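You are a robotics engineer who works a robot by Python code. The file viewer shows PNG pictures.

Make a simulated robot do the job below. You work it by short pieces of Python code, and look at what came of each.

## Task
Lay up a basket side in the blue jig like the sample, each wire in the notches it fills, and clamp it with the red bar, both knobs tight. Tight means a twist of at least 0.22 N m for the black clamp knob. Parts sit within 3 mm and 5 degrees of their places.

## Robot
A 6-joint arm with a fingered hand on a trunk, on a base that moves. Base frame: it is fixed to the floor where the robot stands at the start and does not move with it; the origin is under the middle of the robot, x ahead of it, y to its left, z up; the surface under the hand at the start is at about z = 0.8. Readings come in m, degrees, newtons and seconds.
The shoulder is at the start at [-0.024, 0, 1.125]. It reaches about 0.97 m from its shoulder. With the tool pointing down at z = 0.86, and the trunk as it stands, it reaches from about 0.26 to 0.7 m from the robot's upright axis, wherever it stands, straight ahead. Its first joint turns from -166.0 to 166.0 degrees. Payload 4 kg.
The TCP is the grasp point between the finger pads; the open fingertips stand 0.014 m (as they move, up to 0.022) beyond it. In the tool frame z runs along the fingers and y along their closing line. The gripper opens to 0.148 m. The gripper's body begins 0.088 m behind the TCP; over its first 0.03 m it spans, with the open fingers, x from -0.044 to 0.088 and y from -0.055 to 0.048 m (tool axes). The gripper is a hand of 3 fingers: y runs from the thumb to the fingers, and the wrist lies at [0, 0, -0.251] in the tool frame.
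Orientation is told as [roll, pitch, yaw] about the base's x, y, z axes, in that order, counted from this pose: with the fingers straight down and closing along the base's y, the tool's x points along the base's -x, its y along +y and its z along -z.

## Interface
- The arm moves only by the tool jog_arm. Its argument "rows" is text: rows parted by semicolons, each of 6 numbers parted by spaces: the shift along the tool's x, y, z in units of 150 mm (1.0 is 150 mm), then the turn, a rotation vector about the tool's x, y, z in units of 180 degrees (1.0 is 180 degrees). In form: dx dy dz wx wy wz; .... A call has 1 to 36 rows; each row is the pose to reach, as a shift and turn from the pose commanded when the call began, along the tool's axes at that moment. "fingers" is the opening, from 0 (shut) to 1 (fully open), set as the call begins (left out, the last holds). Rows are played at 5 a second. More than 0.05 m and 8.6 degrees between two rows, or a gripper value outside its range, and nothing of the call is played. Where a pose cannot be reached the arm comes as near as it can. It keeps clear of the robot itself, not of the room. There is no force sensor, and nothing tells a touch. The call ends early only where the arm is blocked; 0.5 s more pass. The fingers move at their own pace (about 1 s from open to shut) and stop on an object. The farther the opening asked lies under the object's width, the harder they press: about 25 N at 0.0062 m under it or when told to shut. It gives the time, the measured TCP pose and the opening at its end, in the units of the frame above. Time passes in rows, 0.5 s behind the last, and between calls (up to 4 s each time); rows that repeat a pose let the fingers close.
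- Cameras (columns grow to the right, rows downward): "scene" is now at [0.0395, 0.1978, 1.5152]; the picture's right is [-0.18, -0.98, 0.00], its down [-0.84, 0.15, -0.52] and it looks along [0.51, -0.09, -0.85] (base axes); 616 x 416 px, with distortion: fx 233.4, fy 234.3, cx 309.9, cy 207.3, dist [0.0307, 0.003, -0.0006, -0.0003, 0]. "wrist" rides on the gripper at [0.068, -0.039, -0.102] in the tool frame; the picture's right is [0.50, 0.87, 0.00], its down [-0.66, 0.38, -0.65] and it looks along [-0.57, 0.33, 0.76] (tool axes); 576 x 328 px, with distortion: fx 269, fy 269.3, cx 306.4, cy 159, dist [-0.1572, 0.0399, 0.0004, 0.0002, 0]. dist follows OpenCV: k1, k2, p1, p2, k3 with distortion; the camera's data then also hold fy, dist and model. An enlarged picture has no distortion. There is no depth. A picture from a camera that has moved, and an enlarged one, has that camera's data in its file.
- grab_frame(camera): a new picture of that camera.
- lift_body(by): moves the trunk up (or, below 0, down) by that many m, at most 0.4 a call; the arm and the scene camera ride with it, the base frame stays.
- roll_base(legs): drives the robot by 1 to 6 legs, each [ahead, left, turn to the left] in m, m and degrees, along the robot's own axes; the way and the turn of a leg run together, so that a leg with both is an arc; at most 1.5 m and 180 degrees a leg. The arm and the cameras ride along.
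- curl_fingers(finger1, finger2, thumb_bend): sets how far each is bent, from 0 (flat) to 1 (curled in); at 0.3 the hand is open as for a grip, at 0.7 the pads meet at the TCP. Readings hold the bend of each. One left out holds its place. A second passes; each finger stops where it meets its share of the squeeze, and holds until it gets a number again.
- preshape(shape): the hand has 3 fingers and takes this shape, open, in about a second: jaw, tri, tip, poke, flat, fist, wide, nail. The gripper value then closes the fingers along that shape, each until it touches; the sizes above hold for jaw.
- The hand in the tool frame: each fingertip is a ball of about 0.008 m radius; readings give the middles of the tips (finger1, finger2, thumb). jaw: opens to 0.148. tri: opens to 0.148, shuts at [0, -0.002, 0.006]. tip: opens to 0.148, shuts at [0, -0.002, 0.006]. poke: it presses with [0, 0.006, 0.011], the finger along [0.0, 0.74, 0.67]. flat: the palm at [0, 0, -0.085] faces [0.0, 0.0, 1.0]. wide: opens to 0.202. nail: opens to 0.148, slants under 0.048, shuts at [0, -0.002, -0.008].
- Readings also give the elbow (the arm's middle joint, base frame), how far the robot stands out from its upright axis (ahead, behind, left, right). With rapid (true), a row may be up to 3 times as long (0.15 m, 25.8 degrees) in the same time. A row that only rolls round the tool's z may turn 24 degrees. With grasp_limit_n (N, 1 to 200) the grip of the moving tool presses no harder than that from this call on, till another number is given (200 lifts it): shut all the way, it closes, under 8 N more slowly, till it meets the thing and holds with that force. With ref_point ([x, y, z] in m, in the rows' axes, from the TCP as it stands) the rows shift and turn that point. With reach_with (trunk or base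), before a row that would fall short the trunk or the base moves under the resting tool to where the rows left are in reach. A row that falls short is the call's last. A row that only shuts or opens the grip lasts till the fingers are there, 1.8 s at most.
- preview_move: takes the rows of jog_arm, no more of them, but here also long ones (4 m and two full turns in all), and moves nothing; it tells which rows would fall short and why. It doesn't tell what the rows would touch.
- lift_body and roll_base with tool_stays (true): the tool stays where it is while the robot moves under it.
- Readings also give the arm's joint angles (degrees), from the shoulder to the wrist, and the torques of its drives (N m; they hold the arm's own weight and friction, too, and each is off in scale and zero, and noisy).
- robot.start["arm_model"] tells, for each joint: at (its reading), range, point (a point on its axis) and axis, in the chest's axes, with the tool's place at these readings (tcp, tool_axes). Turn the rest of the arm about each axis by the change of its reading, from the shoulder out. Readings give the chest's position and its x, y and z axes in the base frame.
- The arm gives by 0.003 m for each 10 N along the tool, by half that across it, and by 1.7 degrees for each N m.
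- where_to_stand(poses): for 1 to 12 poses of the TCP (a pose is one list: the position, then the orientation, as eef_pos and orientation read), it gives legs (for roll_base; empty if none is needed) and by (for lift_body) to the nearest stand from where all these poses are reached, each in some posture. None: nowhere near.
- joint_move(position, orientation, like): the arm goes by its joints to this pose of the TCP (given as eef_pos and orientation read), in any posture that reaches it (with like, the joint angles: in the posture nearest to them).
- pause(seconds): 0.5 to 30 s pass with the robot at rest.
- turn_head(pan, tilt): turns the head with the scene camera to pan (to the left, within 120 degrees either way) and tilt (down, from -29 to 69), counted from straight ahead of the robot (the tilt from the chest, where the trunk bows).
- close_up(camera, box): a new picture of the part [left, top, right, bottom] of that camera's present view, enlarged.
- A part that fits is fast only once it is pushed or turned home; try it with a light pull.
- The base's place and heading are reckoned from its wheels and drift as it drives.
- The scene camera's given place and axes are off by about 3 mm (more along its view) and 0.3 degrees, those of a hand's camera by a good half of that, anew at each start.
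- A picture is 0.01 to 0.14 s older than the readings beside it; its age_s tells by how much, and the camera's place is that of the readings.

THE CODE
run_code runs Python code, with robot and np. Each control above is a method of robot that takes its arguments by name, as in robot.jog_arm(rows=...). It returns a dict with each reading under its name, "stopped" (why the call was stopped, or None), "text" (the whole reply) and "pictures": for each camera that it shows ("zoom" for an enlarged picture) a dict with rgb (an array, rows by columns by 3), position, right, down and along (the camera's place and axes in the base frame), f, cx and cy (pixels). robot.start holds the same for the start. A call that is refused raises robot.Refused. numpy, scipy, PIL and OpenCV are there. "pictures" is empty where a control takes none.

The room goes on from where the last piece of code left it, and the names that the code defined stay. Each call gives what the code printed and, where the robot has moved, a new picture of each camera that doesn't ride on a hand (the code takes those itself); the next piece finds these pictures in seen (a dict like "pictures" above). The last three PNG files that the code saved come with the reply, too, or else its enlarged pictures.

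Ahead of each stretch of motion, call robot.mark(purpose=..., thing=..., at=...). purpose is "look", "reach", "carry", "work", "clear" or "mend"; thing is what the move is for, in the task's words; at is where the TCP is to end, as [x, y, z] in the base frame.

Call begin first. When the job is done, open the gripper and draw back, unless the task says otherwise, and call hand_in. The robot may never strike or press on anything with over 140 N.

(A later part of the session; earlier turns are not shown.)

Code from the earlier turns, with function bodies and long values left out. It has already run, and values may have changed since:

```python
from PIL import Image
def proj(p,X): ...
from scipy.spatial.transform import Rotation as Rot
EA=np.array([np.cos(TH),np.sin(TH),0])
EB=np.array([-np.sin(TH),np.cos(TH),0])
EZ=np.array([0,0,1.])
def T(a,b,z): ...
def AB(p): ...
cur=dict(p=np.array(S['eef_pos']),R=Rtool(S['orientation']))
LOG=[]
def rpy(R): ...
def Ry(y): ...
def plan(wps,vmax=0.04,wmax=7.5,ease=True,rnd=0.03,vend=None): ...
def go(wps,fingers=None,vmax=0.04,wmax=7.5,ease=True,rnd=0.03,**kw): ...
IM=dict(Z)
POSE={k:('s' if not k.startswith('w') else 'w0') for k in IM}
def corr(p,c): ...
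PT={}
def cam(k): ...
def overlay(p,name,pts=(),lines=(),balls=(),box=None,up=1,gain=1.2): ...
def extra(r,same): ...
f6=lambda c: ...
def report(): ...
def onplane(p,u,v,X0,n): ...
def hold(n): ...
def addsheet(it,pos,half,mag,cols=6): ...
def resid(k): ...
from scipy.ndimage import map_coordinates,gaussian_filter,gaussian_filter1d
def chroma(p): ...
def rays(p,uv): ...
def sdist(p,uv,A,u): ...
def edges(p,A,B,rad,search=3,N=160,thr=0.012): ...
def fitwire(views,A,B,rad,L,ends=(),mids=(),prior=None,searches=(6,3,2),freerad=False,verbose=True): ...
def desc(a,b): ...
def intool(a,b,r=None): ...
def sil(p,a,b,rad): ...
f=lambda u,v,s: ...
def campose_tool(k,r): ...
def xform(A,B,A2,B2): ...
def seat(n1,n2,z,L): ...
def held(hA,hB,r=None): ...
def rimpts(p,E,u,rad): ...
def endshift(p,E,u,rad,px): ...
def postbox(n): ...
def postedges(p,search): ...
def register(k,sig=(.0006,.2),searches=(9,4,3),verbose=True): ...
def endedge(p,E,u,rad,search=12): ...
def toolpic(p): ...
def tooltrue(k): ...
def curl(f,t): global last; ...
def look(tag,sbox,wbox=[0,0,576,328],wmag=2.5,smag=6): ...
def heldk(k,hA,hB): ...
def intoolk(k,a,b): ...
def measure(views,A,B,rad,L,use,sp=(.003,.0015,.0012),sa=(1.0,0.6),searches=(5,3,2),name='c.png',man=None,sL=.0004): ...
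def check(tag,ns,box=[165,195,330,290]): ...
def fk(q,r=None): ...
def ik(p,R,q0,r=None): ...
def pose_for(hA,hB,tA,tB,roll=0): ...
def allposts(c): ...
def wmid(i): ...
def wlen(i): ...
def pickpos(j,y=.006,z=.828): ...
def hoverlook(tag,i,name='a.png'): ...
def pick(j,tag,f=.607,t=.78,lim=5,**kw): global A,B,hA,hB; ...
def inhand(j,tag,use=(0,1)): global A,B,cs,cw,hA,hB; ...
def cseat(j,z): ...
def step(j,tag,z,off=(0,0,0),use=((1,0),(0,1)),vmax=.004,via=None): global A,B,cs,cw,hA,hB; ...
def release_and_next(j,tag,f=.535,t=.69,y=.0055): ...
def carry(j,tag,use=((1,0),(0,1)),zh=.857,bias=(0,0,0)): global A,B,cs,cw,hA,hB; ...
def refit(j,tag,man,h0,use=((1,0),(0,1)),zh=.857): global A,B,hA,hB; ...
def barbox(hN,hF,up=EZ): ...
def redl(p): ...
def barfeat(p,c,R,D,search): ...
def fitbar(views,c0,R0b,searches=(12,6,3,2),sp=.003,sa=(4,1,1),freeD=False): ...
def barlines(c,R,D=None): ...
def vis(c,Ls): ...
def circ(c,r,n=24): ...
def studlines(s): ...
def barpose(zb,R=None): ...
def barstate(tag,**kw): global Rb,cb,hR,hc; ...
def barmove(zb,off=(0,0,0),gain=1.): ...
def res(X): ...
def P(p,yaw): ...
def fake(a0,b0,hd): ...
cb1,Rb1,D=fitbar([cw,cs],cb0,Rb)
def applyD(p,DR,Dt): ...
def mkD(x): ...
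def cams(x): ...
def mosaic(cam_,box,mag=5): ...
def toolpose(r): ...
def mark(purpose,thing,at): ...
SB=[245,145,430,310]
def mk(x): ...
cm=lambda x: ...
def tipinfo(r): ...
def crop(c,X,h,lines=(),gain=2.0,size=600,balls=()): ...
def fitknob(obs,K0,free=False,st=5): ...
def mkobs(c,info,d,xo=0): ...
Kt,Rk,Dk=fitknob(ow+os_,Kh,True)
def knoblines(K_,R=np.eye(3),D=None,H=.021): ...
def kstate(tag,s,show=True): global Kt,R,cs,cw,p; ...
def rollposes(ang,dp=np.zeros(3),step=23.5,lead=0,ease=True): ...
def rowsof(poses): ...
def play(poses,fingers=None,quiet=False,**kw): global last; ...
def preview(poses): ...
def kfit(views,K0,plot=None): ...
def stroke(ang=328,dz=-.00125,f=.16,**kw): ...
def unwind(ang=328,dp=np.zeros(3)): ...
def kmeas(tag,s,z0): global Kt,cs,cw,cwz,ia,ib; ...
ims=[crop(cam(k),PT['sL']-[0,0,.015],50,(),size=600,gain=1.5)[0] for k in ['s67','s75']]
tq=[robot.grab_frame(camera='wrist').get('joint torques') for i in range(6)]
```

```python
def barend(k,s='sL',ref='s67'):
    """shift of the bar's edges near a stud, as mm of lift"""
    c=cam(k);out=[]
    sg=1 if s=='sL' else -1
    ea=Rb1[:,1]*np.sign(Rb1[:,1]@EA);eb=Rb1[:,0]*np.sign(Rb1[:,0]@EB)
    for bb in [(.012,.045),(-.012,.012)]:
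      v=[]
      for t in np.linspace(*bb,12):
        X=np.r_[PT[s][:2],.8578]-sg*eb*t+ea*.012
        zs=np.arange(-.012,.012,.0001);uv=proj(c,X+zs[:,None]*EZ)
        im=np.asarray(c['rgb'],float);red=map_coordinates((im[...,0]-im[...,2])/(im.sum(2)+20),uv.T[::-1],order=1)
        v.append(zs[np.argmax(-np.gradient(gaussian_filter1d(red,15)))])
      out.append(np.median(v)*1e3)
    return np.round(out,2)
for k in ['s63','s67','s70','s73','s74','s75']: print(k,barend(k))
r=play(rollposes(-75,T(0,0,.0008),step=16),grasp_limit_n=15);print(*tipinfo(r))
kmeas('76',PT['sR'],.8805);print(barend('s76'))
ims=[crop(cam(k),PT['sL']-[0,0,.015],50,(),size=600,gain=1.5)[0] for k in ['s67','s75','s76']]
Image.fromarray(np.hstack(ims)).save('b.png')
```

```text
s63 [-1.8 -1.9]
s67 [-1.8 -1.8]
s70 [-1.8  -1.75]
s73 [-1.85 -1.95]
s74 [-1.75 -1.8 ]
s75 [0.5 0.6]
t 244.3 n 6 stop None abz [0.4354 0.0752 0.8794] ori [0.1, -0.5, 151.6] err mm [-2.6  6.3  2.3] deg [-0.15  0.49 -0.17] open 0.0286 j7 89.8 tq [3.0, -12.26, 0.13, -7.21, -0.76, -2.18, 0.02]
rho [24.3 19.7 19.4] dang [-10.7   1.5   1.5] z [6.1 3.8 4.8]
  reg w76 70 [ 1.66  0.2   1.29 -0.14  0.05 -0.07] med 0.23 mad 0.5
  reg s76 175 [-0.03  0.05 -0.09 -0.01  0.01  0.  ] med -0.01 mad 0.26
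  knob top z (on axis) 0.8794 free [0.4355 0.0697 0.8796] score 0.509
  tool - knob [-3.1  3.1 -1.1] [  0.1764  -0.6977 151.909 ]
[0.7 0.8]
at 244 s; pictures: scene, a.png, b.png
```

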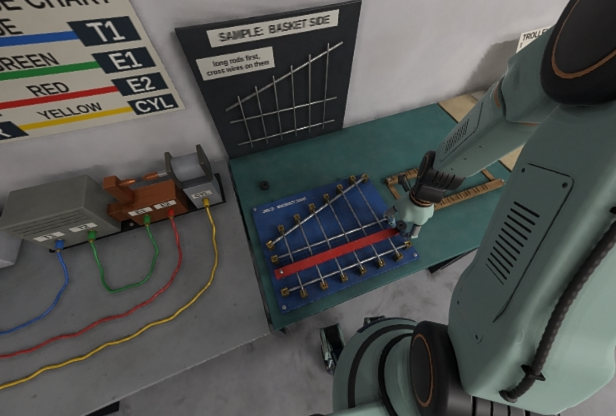

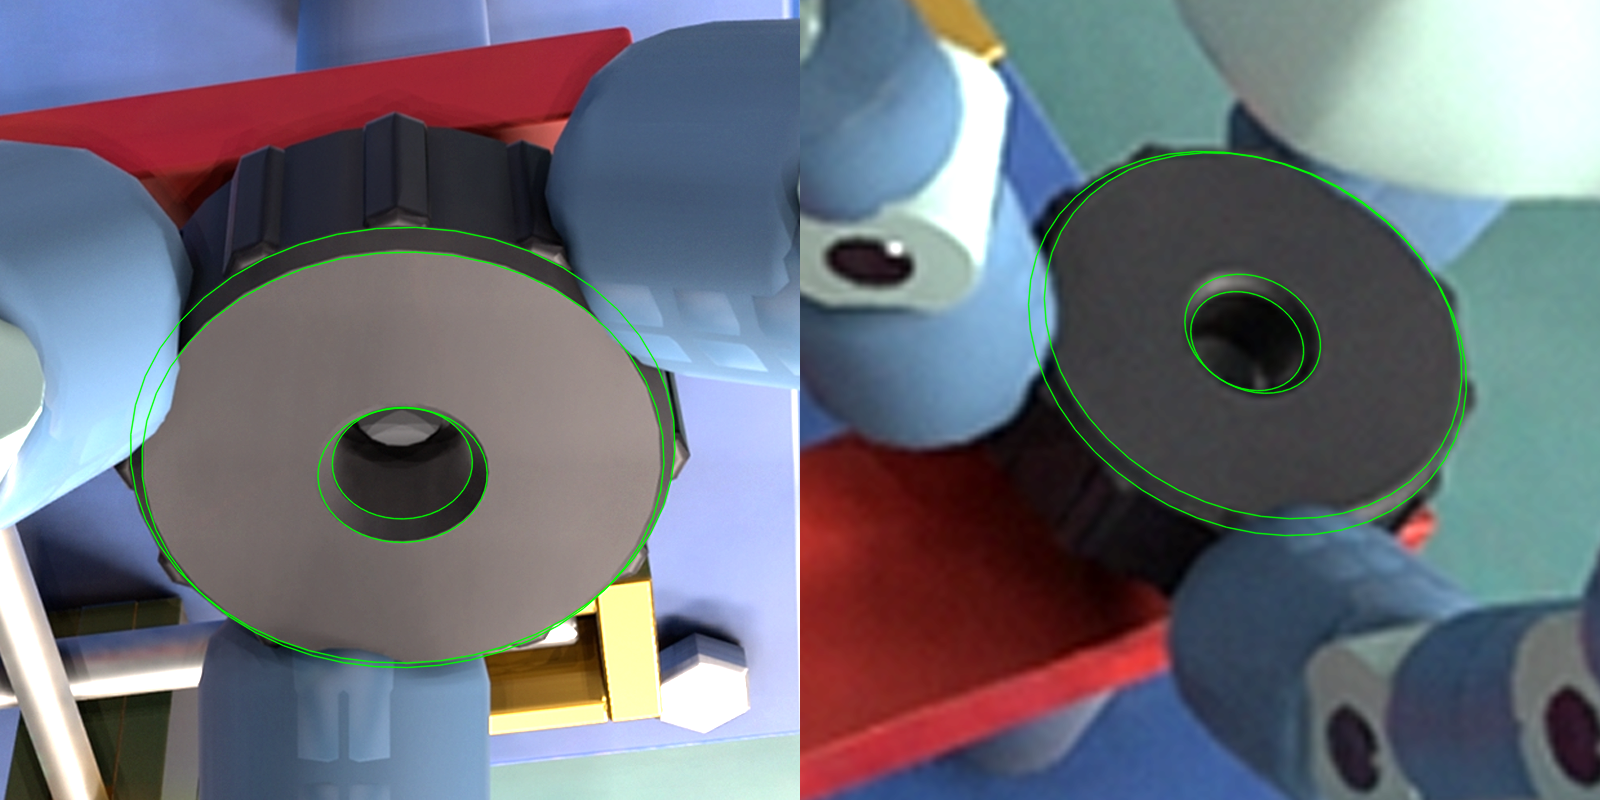

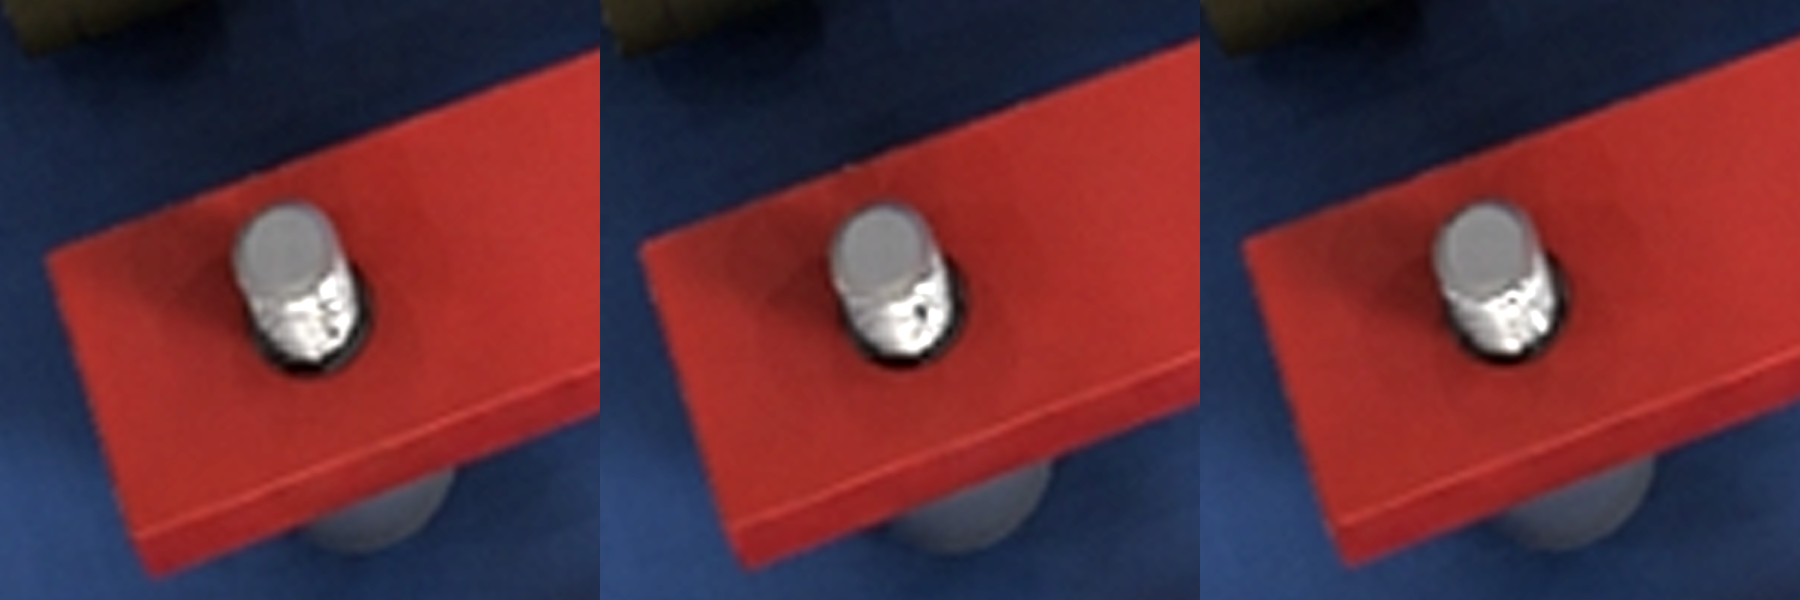

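```python
cbA,RbA,D=fitbar([cam('s67'),cam('w67'),cam('w68'),cam('w72'),cam('w74')],PT['bar'],Rb1,searches=(6,3,2))
cbB,RbB,D=fitbar([cam('s75'),cam('w75')],cbA,RbA,searches=(6,3,2))
cbC,RbC,D=fitbar([cam('s76'),cam('w76')],cbA,RbA,searches=(8,4,2))
overlay(cam('w76'),'a.png',lines=vis(cam('w76'),barlines(cbA,RbA)),up=1.,gain=1.2)
overlay(cam('w75'),'b.png',lines=vis(cam('w75'),barlines(cbA,RbA)),up=1.,gain=1.2);
```

```text
bar dx [-0.4 -0.2  0.2] [-1.38 -0.05 -0.03] sd [0.08 0.06 0.16] [0.49 0.05 0.02] n [(188, 26), (118, 26), (88, 13), (79, 5), (40, 0)] cost 44.6 D [0.2082 0.0119 0.0056 0.1904 0.0048]
  centre [0.4337 0.2601 0.852 ] rpy [  0.14   0.05 -79.2 ] holes(bottom) [0.4331 0.4505 0.8466] [0.4344 0.0697 0.8463]
  bar dx [ 0.1  0.8 -1.3] [-0.05 -0.45 -0.17] sd [0.15 0.2  0.71] [0.68 0.23 0.07] n [(166, 14), (41, 0)] cost 20.2 D [0.2082 0.0119 0.0056 0.1904 0.0048]
  centre [0.4346 0.2601 0.8508] rpy [  0.09  -0.41 -79.37] holes(bottom) [0.4345 0.4504 0.8438] [0.4347 0.0696 0.8465]
  bar dx [0.1 0.4 0.1] [-0.01  0.14 -0.06] sd [0.15 0.07 0.18] [0.54 0.11 0.03] n [(166, 14), (57, 0)] cost 18.7 D [0.2082 0.0119 0.0056 0.1904 0.0048]
  centre [0.4341 0.26   0.8521] rpy [  0.13   0.19 -79.26] holes(bottom) [0.4337 0.4505 0.8472] [0.4346 0.0697 0.8459]
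at 244 s; pictures: a.png, b.png
```

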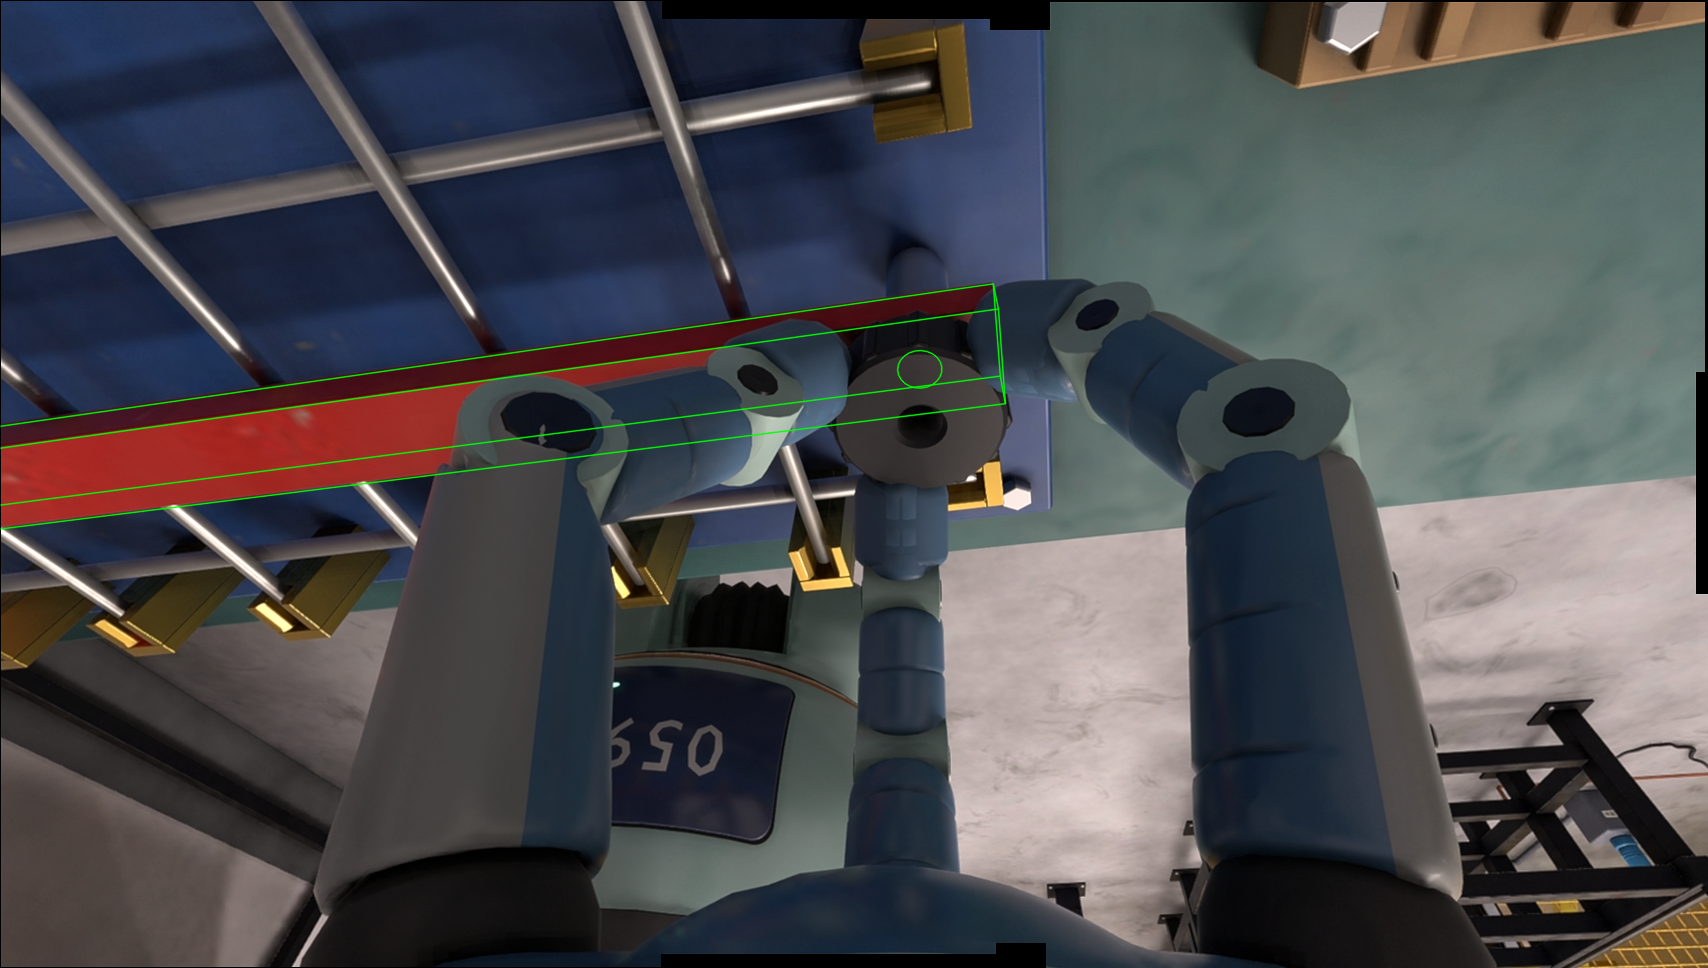

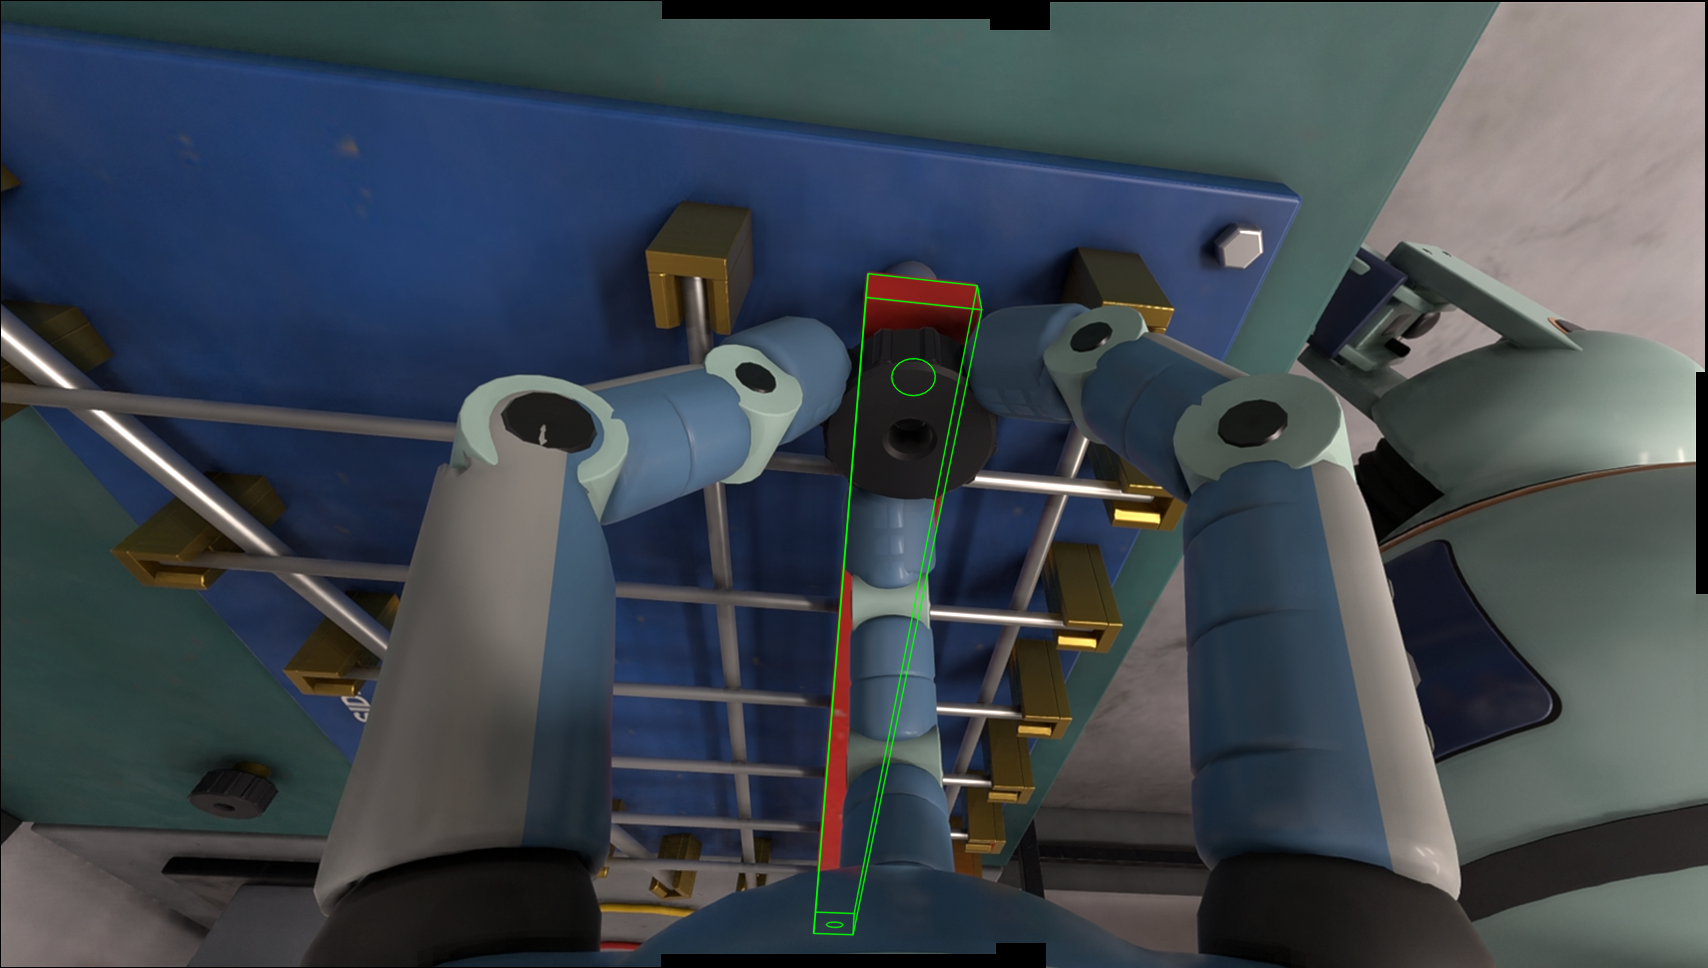

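```python
unwind(110,dp=T(.0003,0,-.0005))
r=play(rollposes(110,T(0,0,-.0003),step=18,lead=1),fingers=.14,grasp_limit_n=20);print(*tipinfo(r))
kmeas('77',PT['sR'],.880);print(barend('s77'))
```

```text
t 247.0 n 7 stop None abz [0.4366 0.0705 0.8783] ori [-0.3, 0.1, -98.2] err mm [-1.7  1.6  1.7] deg [-0.16  0.28  0.03] open 0.049 j7 -21.1 tq [0.62, -11.42, 0.08, -1.85, -0.1, -0.15, 0.16]
t 249.7 n 9 stop None abz [0.4384 0.0687 0.8778] ori [0.0, -0.4, 152.3] err mm [ 0.1 -0.3  1.5] deg [-0.11  0.35  0.53] open 0.0308 j7 88.8 tq [0.45, -11.59, 0.1, -0.01, 0.4, 0.86, 0.69]
rho [18.5 22.2 21.1] dang [-23.5 -23.2   0.3] z [4.4 3.9 4.5]
  reg w77 8 [-0.11  0.25 -0.12 -0.17 -0.06  0.01] med 0.18 mad 0.19
  reg s77 175 [-0.04  0.05 -0.09 -0.01  0.    0.  ] med -0.0 mad 0.25
  knob top z (on axis) 0.8806 free [0.435  0.0697 0.8801] score 0.349
  tool - knob [ 3.2  1.6 -2.3] [  0.0426  -0.5756 152.5437]
[2.5 2.7]
at 250 s; pictures: scene, a.png
```

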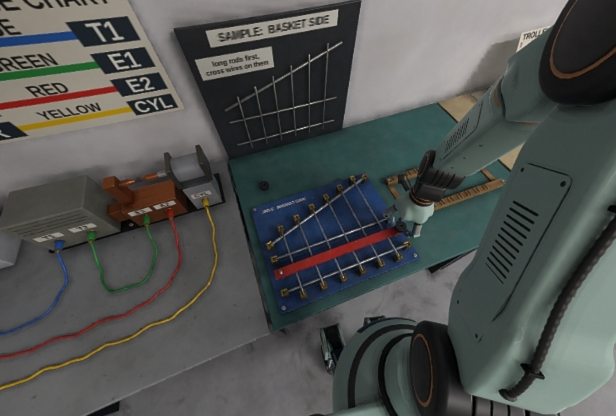

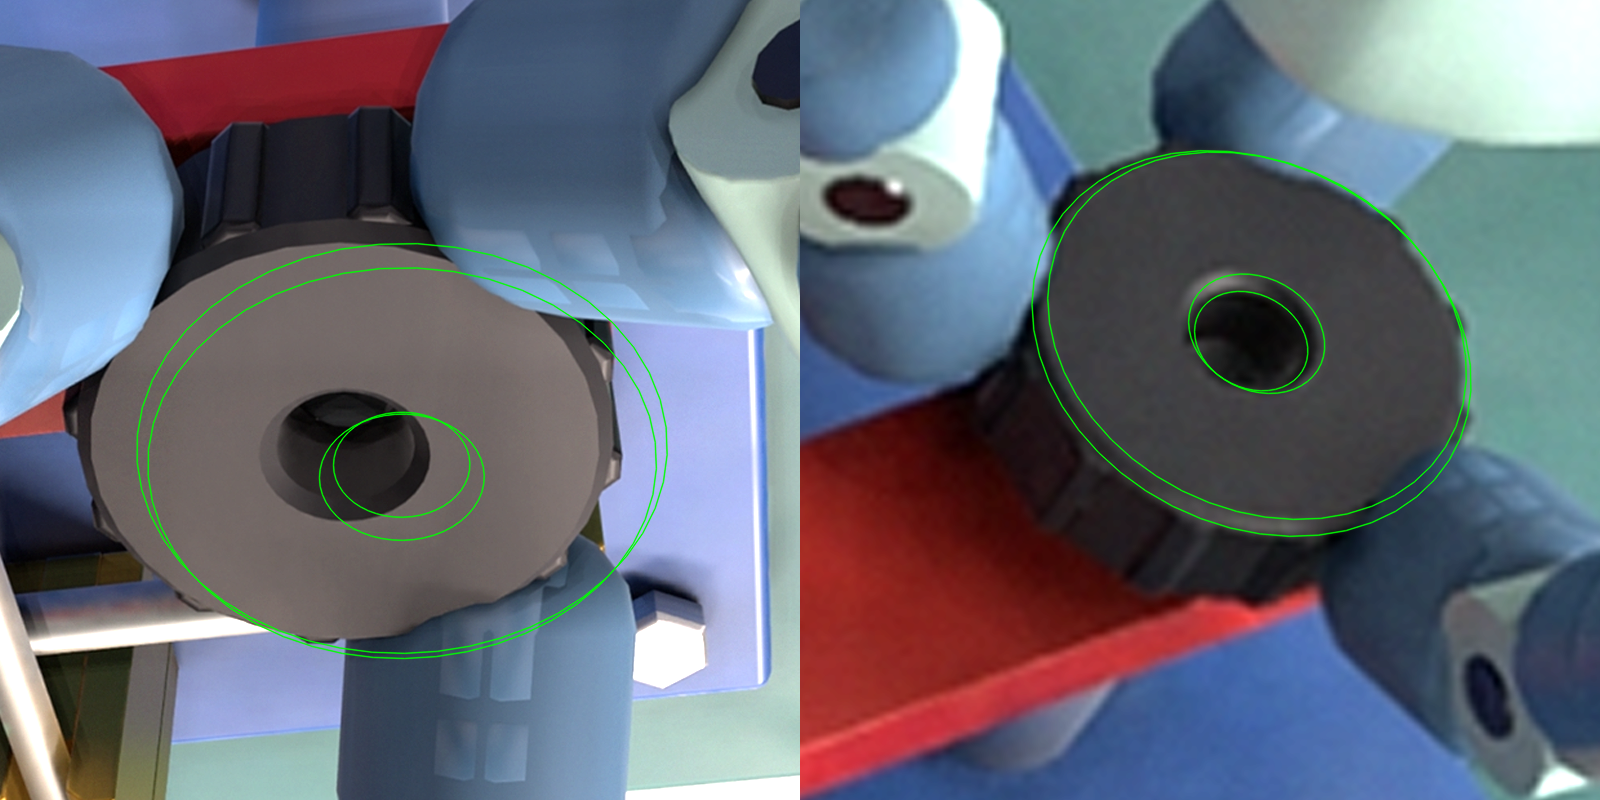

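```python
PT['kR']=Kt.copy()
p0=cur['p'].copy();R0_=cur['R'].copy()
mark('clear','black clamp knob',p0+[0,0,.04])
h=np.r_[PT['k2'][:2],.868]
yaw=lambda d:R0_@Rot.from_rotvec([0,0,-np.radians(d)]).as_matrix()
ps=hold(1)+plan([(p0+[0,0,.035],yaw(6)),(T(.47,.11,.94),yaw(28)),(T(.60,.25,.945),yaw(95)),(h+T(-.02,-.02,.055),Ry(-40)),(h,Ry(-25))],.035,8.2,True,.035)
print(len(ps));preview(ps)
p1=ps[:4];p2=ps[4:]
print(np.array([[*AB(p_),rpy(R_)[2]] for p_,R_ in ps]))
```

```text
26
every row is in reach
fingertips at the last pose, as now bent (base frame): [[0.665, 0.559, 0.864], [0.702, 0.559, 0.864], [0.673, 0.53, 0.864]]
[[   0.4383    0.069     0.8763  152.0003]
 [   0.4383    0.069     0.8917  154.6345]
 [   0.4416    0.0733    0.9132  160.0373]
 [   0.4527    0.0876    0.9243  167.9816]
 [   0.4638    0.102     0.9344  175.7223]
 [   0.4772    0.1177    0.9403 -176.312 ]
 [   0.4927    0.1344    0.9409 -168.3213]
 [   0.5082    0.1511    0.9415 -160.3305]
 [   0.5237    0.1678    0.9421 -152.3398]
 [   0.5392    0.1845    0.9427 -144.349 ]
 [   0.5547    0.2012    0.9433 -136.3582]
 [   0.5702    0.2179    0.9439 -128.3674]
 [   0.5857    0.2346    0.9444 -120.3765]
 [   0.6014    0.2511    0.9445 -112.3868]
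 [   0.6182    0.2671    0.9424 -104.4119]
 [   0.6351    0.2831    0.94    -96.437 ]
 [   0.6519    0.299     0.9376  -88.4622]
 [   0.6688    0.3149    0.9352  -80.4874]
 [   0.6853    0.3304    0.9329  -72.717 ]
 [   0.7022    0.3463    0.9305  -64.7422]
 [   0.719     0.3622    0.9281  -56.7675]
 [   0.7359    0.3782    0.9256  -48.7927]
 [   0.7523    0.3936    0.921   -40.8179]
 [   0.764     0.4052    0.897   -32.9054]
 [   0.7713    0.4125    0.8769  -27.4324]
 [   0.7745    0.4157    0.868   -25.    ]]
at 250 s; pictures: scene
```

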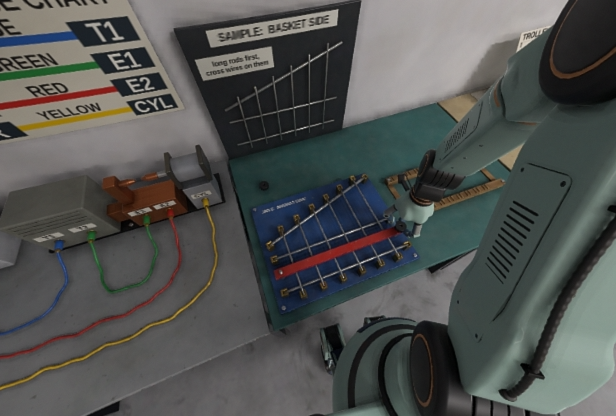

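```python
r=play(ps[:1],fingers=.45,grasp_limit_n=15);print(*tipinfo(r))
kmeas('78',PT['sR'],.880)
assert min(tipinfo(r)[1])>34
mark('reach','black clamp knob',np.r_[PT['k2'][:2],.8225])
r=play(ps[1:])
IM['w79']=mosaic('wrist',[180,20,440,220],4);POSE['w79']='w79';cw=cam('w79')
IM['s79']=mosaic('scene',SB,6);POSE['s79']='s';cs=register('s79',(.0003,.03))
print(AB(tooltrue('w79')[0]))
a_,ia=crop(cw,PT['k2'],180,knoblines(PT['k2']),size=800);b_,ib=crop(cs,PT['k2'],80,knoblines(PT['k2']),size=800)
Image.fromarray(np.hstack([a_,b_])).save('b.png');print(ia,ib)
```

```text
t 250.9 n 1 stop None abz [0.4373 0.0711 0.8781] ori [0.1, -0.2, 151.8] err mm [-1.   2.2  1.8] deg [-0.29  0.22  0.03] open 0.0663 j7 89.3 tq [0.25, -11.26, -0.02, -2.0, -0.02, -0.15, 0.05]
rho [42.5 41.1 41.3] dang [-1.6 -1.2 -0.4] z [6.2 5.3 5.8]
  reg w78 69 [ 2.03  0.46  1.08 -0.15  0.08 -0.05] med 0.33 mad 0.66
  reg s78 177 [-0.01  0.05 -0.15 -0.01  0.01 -0.  ] med 0.01 mad 0.26
  knob top z (on axis) 0.8795 free [0.4357 0.0697 0.88  ] score 0.536
  tool - knob [-0.2 -0.8 -1.4] [  0.0693  -0.3568 152.1887]
t 256.4 n 25 stop None abz [0.7747 0.4174 0.8679] ori [-0.4, 0.2, -25.2] err mm [ 0.1  1.7 -0.1] deg [-0.28  0.35  0.03] open 0.0662 j7 -38.3 tq [-1.54, -20.91, 0.06, -6.0, -0.12, -0.12, 0.15]
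  reg s79 97 [-0.01  0.03  0.02 -0.   -0.   -0.  ] med -0.01 mad 0.26
[0.7735 0.4169 0.8669]
(380, 204, 2.2222222222222223) (33, 157, 5.0)
at 256 s; pictures: scene, a.png, b.png
```

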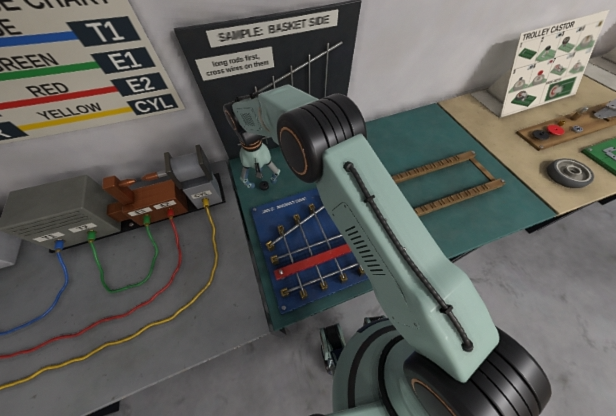

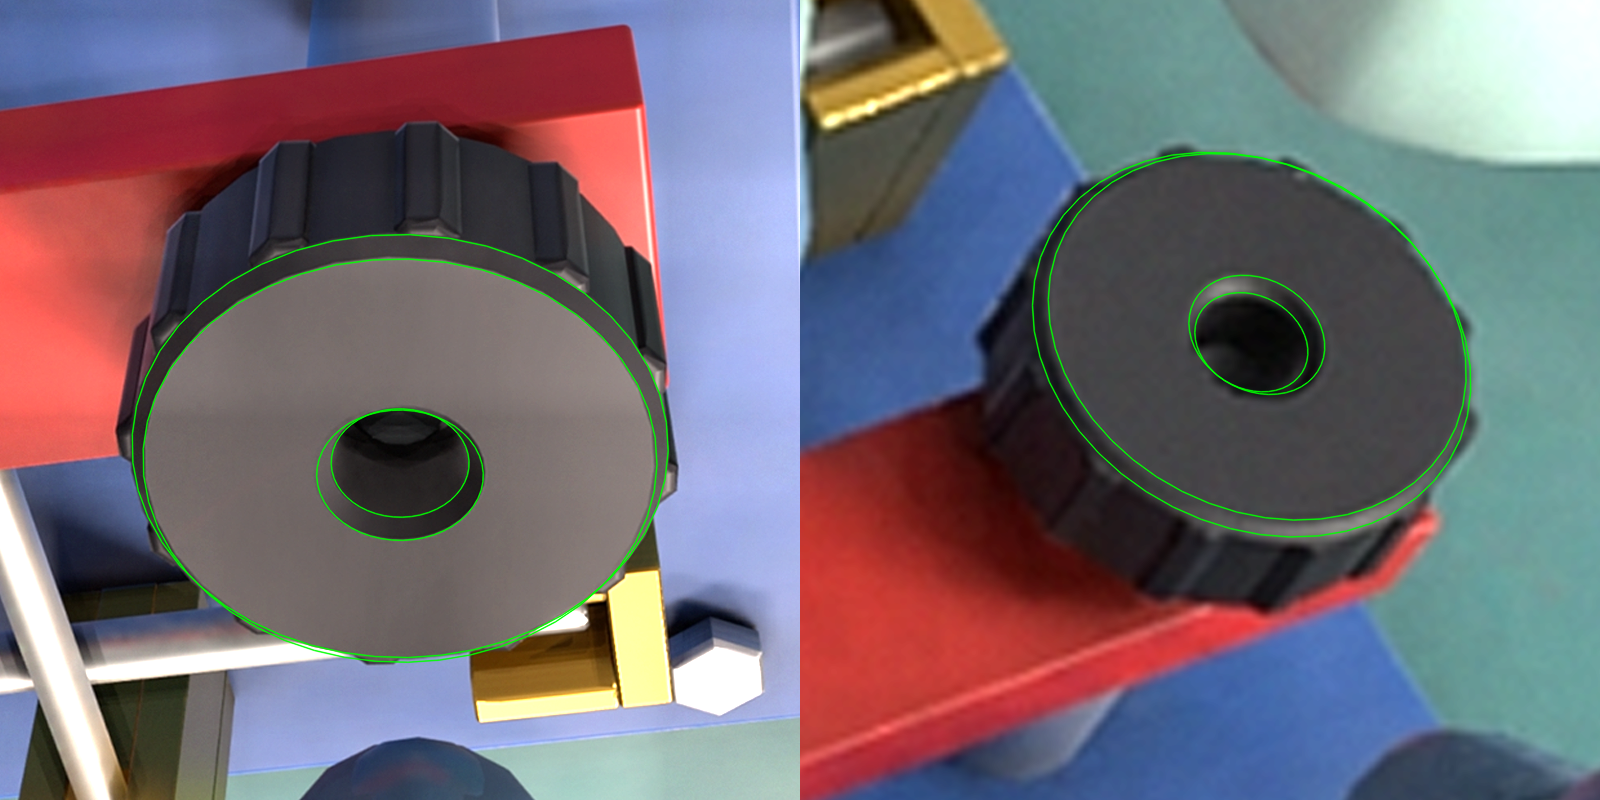

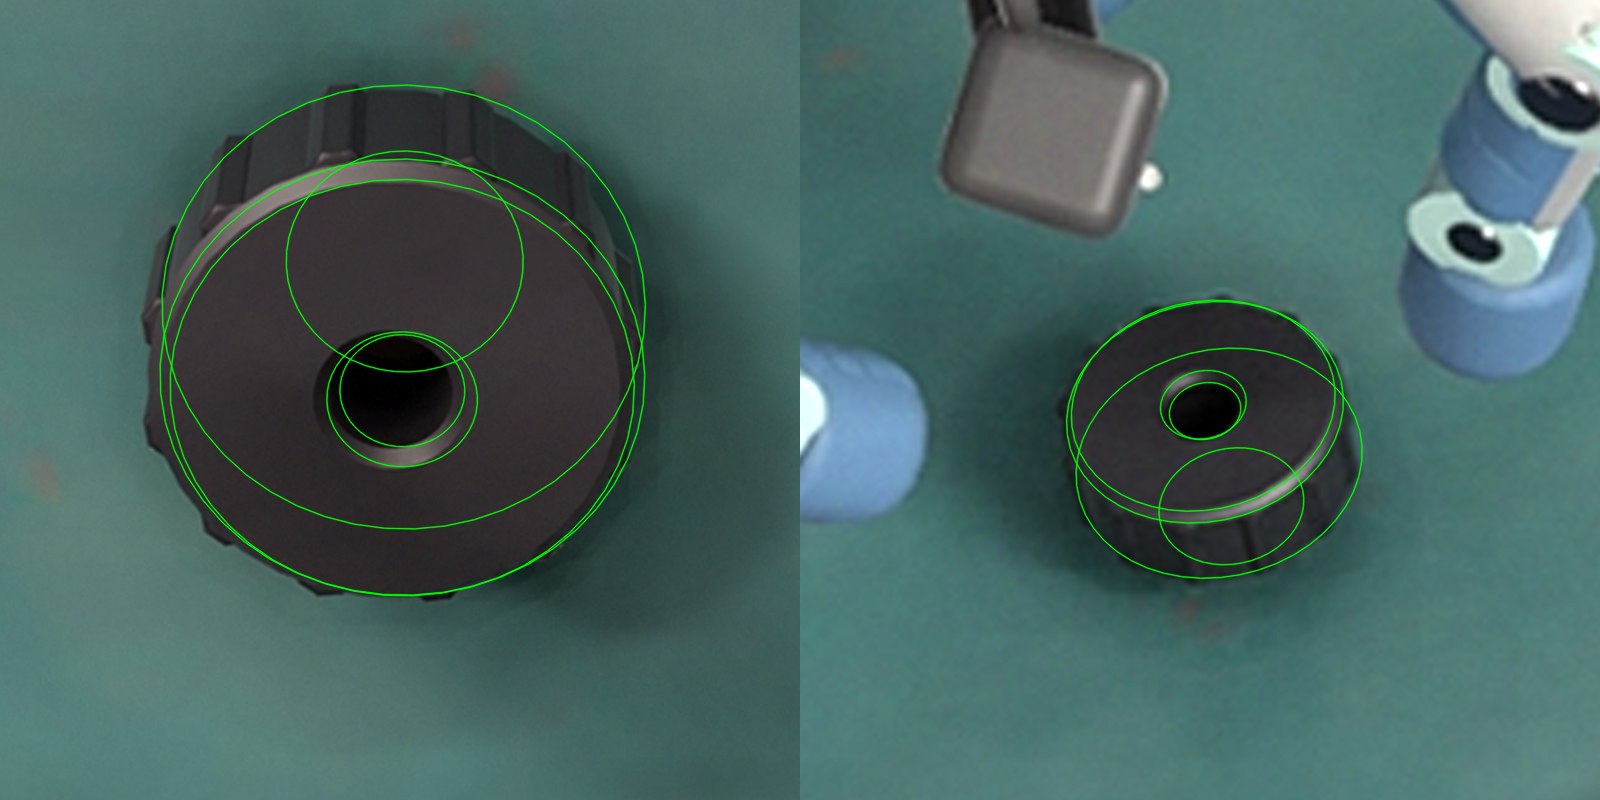

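```python
g=np.r_[PT['k2'][:2],.8232]+T(.0012,-.0014,0)
Rp=Rot.from_rotvec(np.radians([.25,-.3,0])).as_matrix()@Ry(-25)
r=go([(g+[0,0,.02],Rp),(g,Rp)],vmax=.018,rnd=.012)
IM['w80']=mosaic('wrist',[180,20,440,220],4);POSE['w80']='w80';cw=cam('w80')
IM['s80']=mosaic('scene',SB,6);POSE['s80']='s';cs=register('s80',(.0003,.03))
p,R=tooltrue('w80');Kw=kfit([cw],PT['k2']);print((R.T@(Kw-p)*1e3).round(1),rpy(R))
tips=[(p+R@np.array(t),.0075) for t in r['fingertips']]
a_,ia=crop(cw,PT['k2'],380,knoblines(Kw)[:4],size=800,balls=tips);b_,ib=crop(cs,PT['k2'],100,knoblines(PT['k2'])[:4],size=800,balls=tips)
Image.fromarray(np.hstack([a_,b_])).save('a.png')
```

```text
t 257.8 n 5 stop None abz [0.7743 0.415  0.8231] ori [0.0, 0.1, -25.2] err mm [-1.4  0.7 -0.1] deg [-0.21  0.39  0.03] open 0.0662 j7 -38.5 tq [-1.81, -20.88, 0.02, -5.49, -0.1, -0.15, 0.12]
  reg s80 96 [-0.02  0.08 -0.   -0.01 -0.   -0.  ] med -0.0 mad 0.25
  knob top z (on axis) 0.8237 free [0.775  0.416  0.8232] score 0.241
[ 0.2  0.3 -0.9] [ -0.0409  -0.0165 -25.0824]
at 258 s; pictures: scene, a.png
```

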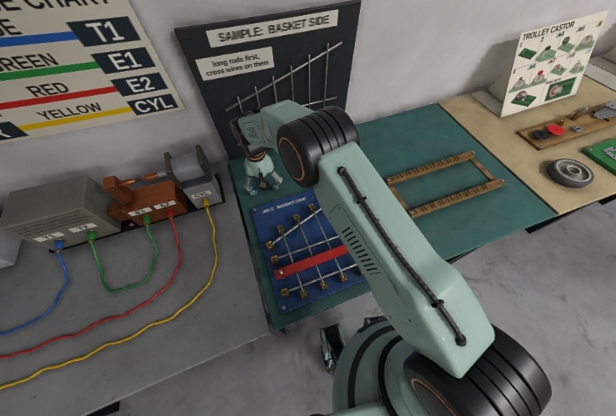

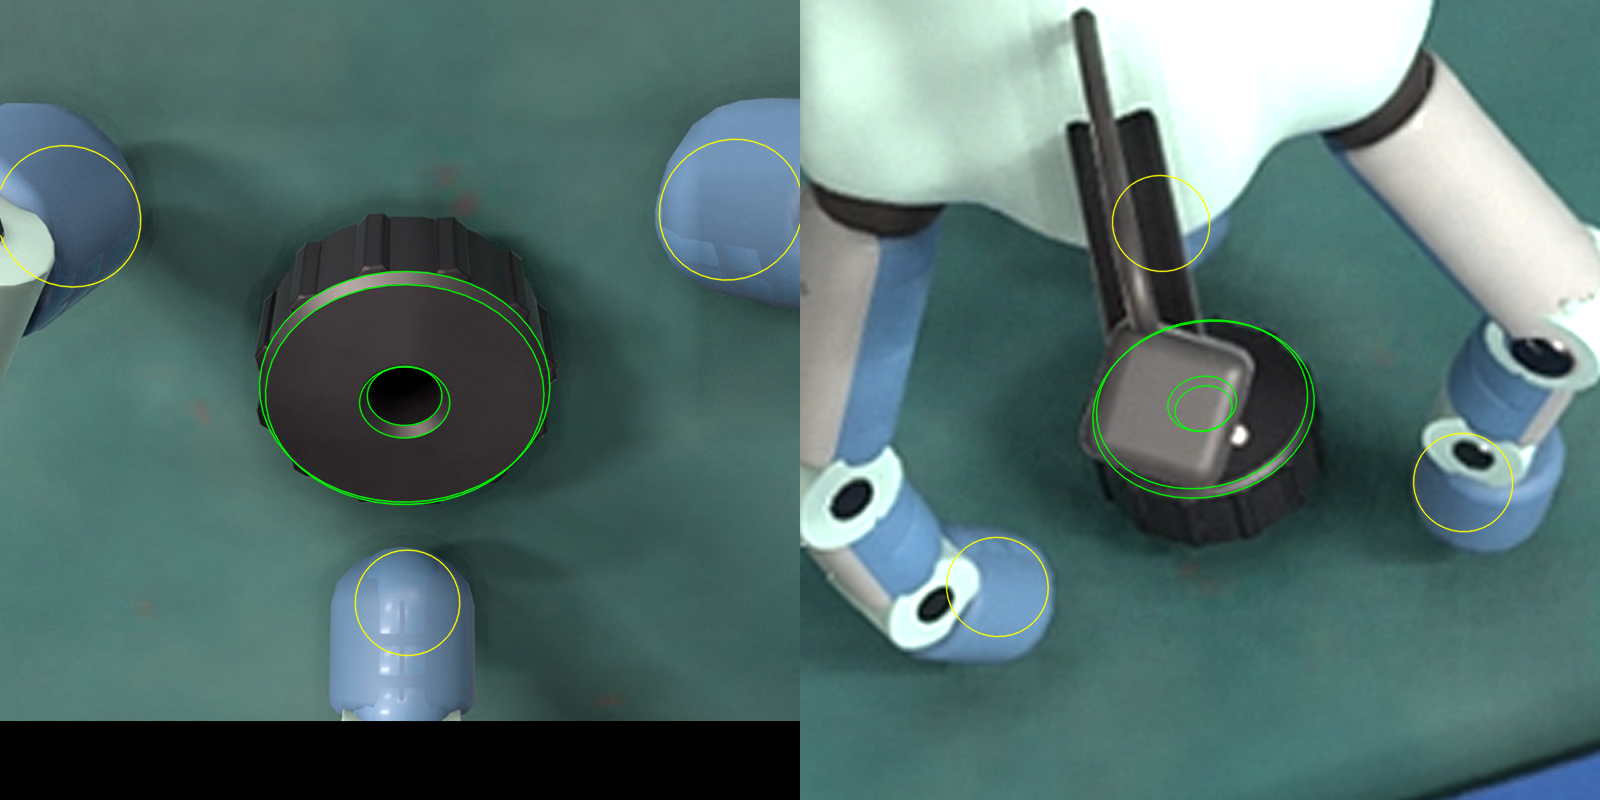

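```python
r=play(hold(1),fingers=.16,grasp_limit_n=15);print(*tipinfo(r))
assert .027<r['opening']<.035
h=np.r_[PT['sL'][:2],.924]+T(.002,-.001,0)
q,_=ik(h,Ry(130),[-42,15,0,130,-10,28,-160]);print(q)
yw=130+(q[6]+163);print(yw)
mark('carry','black clamp knob',np.r_[PT['sL'][:2],.885])
p0=cur['p'].copy()
Rc=Rot.from_rotvec(np.radians([.25,-.2,0])).as_matrix()
ps=plan([(p0+[0,0,.035],Rc@Ry(-20)),(T(.73,.42,.92),Rc@Ry(5)),(h+T(.02,0,.008),Rc@Ry(yw-10)),(h,Rc@Ry(yw))],.035,8.2,True,.035)
print(len(ps));preview(ps)
r=play(ps+[ps[-1]]);print(*tipinfo(r))
cw,cs=look('81',SB)
p,R=tooltrue('w81');print(AB(p),rpy(R),(AB(p-cur['p'])*1e3).round(1))
Kh=p+R@np.array([0,0,-.0005])
overlay(cw,'a.png',pts=allposts(cw),lines=knoblines(Kh)[:4]+studlines(PT['sL'])[:2],up=.9,gain=1.5)
overlay(cs,'b.png',lines=knoblines(Kh)[:4]+studlines(PT['sL'])[:2],up=1.1);
```

```text
t 259.3 n 1 stop None abz [0.7743 0.4149 0.8232] ori [0.0, 0.1, -25.2] err mm [-1.5  0.6  0. ] deg [-0.21  0.39  0.03] open 0.028 j7 -38.5 tq [-1.62, -20.95, 0.03, -6.16, -0.04, -0.11, 0.07]
rho [22.9 23.1 19.6] dang [-1.  -1.   0.3] z [5.3 6.  5.1]
[ -43.8   15.     0.   131.9  -11.2   28.1 -166.8]
126.19999999999999
21
every row is in reach
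fingertips at the last pose, as now bent (base frame): [[0.345, 0.5, 0.92], [0.322, 0.531, 0.92], [0.359, 0.534, 0.921]]
t 263.9 n 22 stop None abz [0.4357 0.452  0.9256] ori [0.0, -0.2, 125.8] err mm [-0.2  2.4  1.6] deg [-0.09  0.32 -0.17] open 0.0282 j7 -162.5 tq [-1.63, -10.63, 0.21, -3.22, -0.11, -0.2, 0.1]
rho [22.9 23.1 19.6] dang [-1.  -1.   0.3] z [5.3 6.  5.1]
  reg w81 42 [ 1.81  0.27  1.13 -0.06  0.11 -0.12] med 0.06 mad 0.26
  reg s81 88 [-0.03  0.02 -0.1  -0.    0.01  0.01] med 0.0 mad 0.25
[0.4332 0.4508 0.9256] [ -0.0258  -0.1953 126.1748] [-2.7  1.2  1.6]
at 264 s; pictures: scene, a.png, b.png
```

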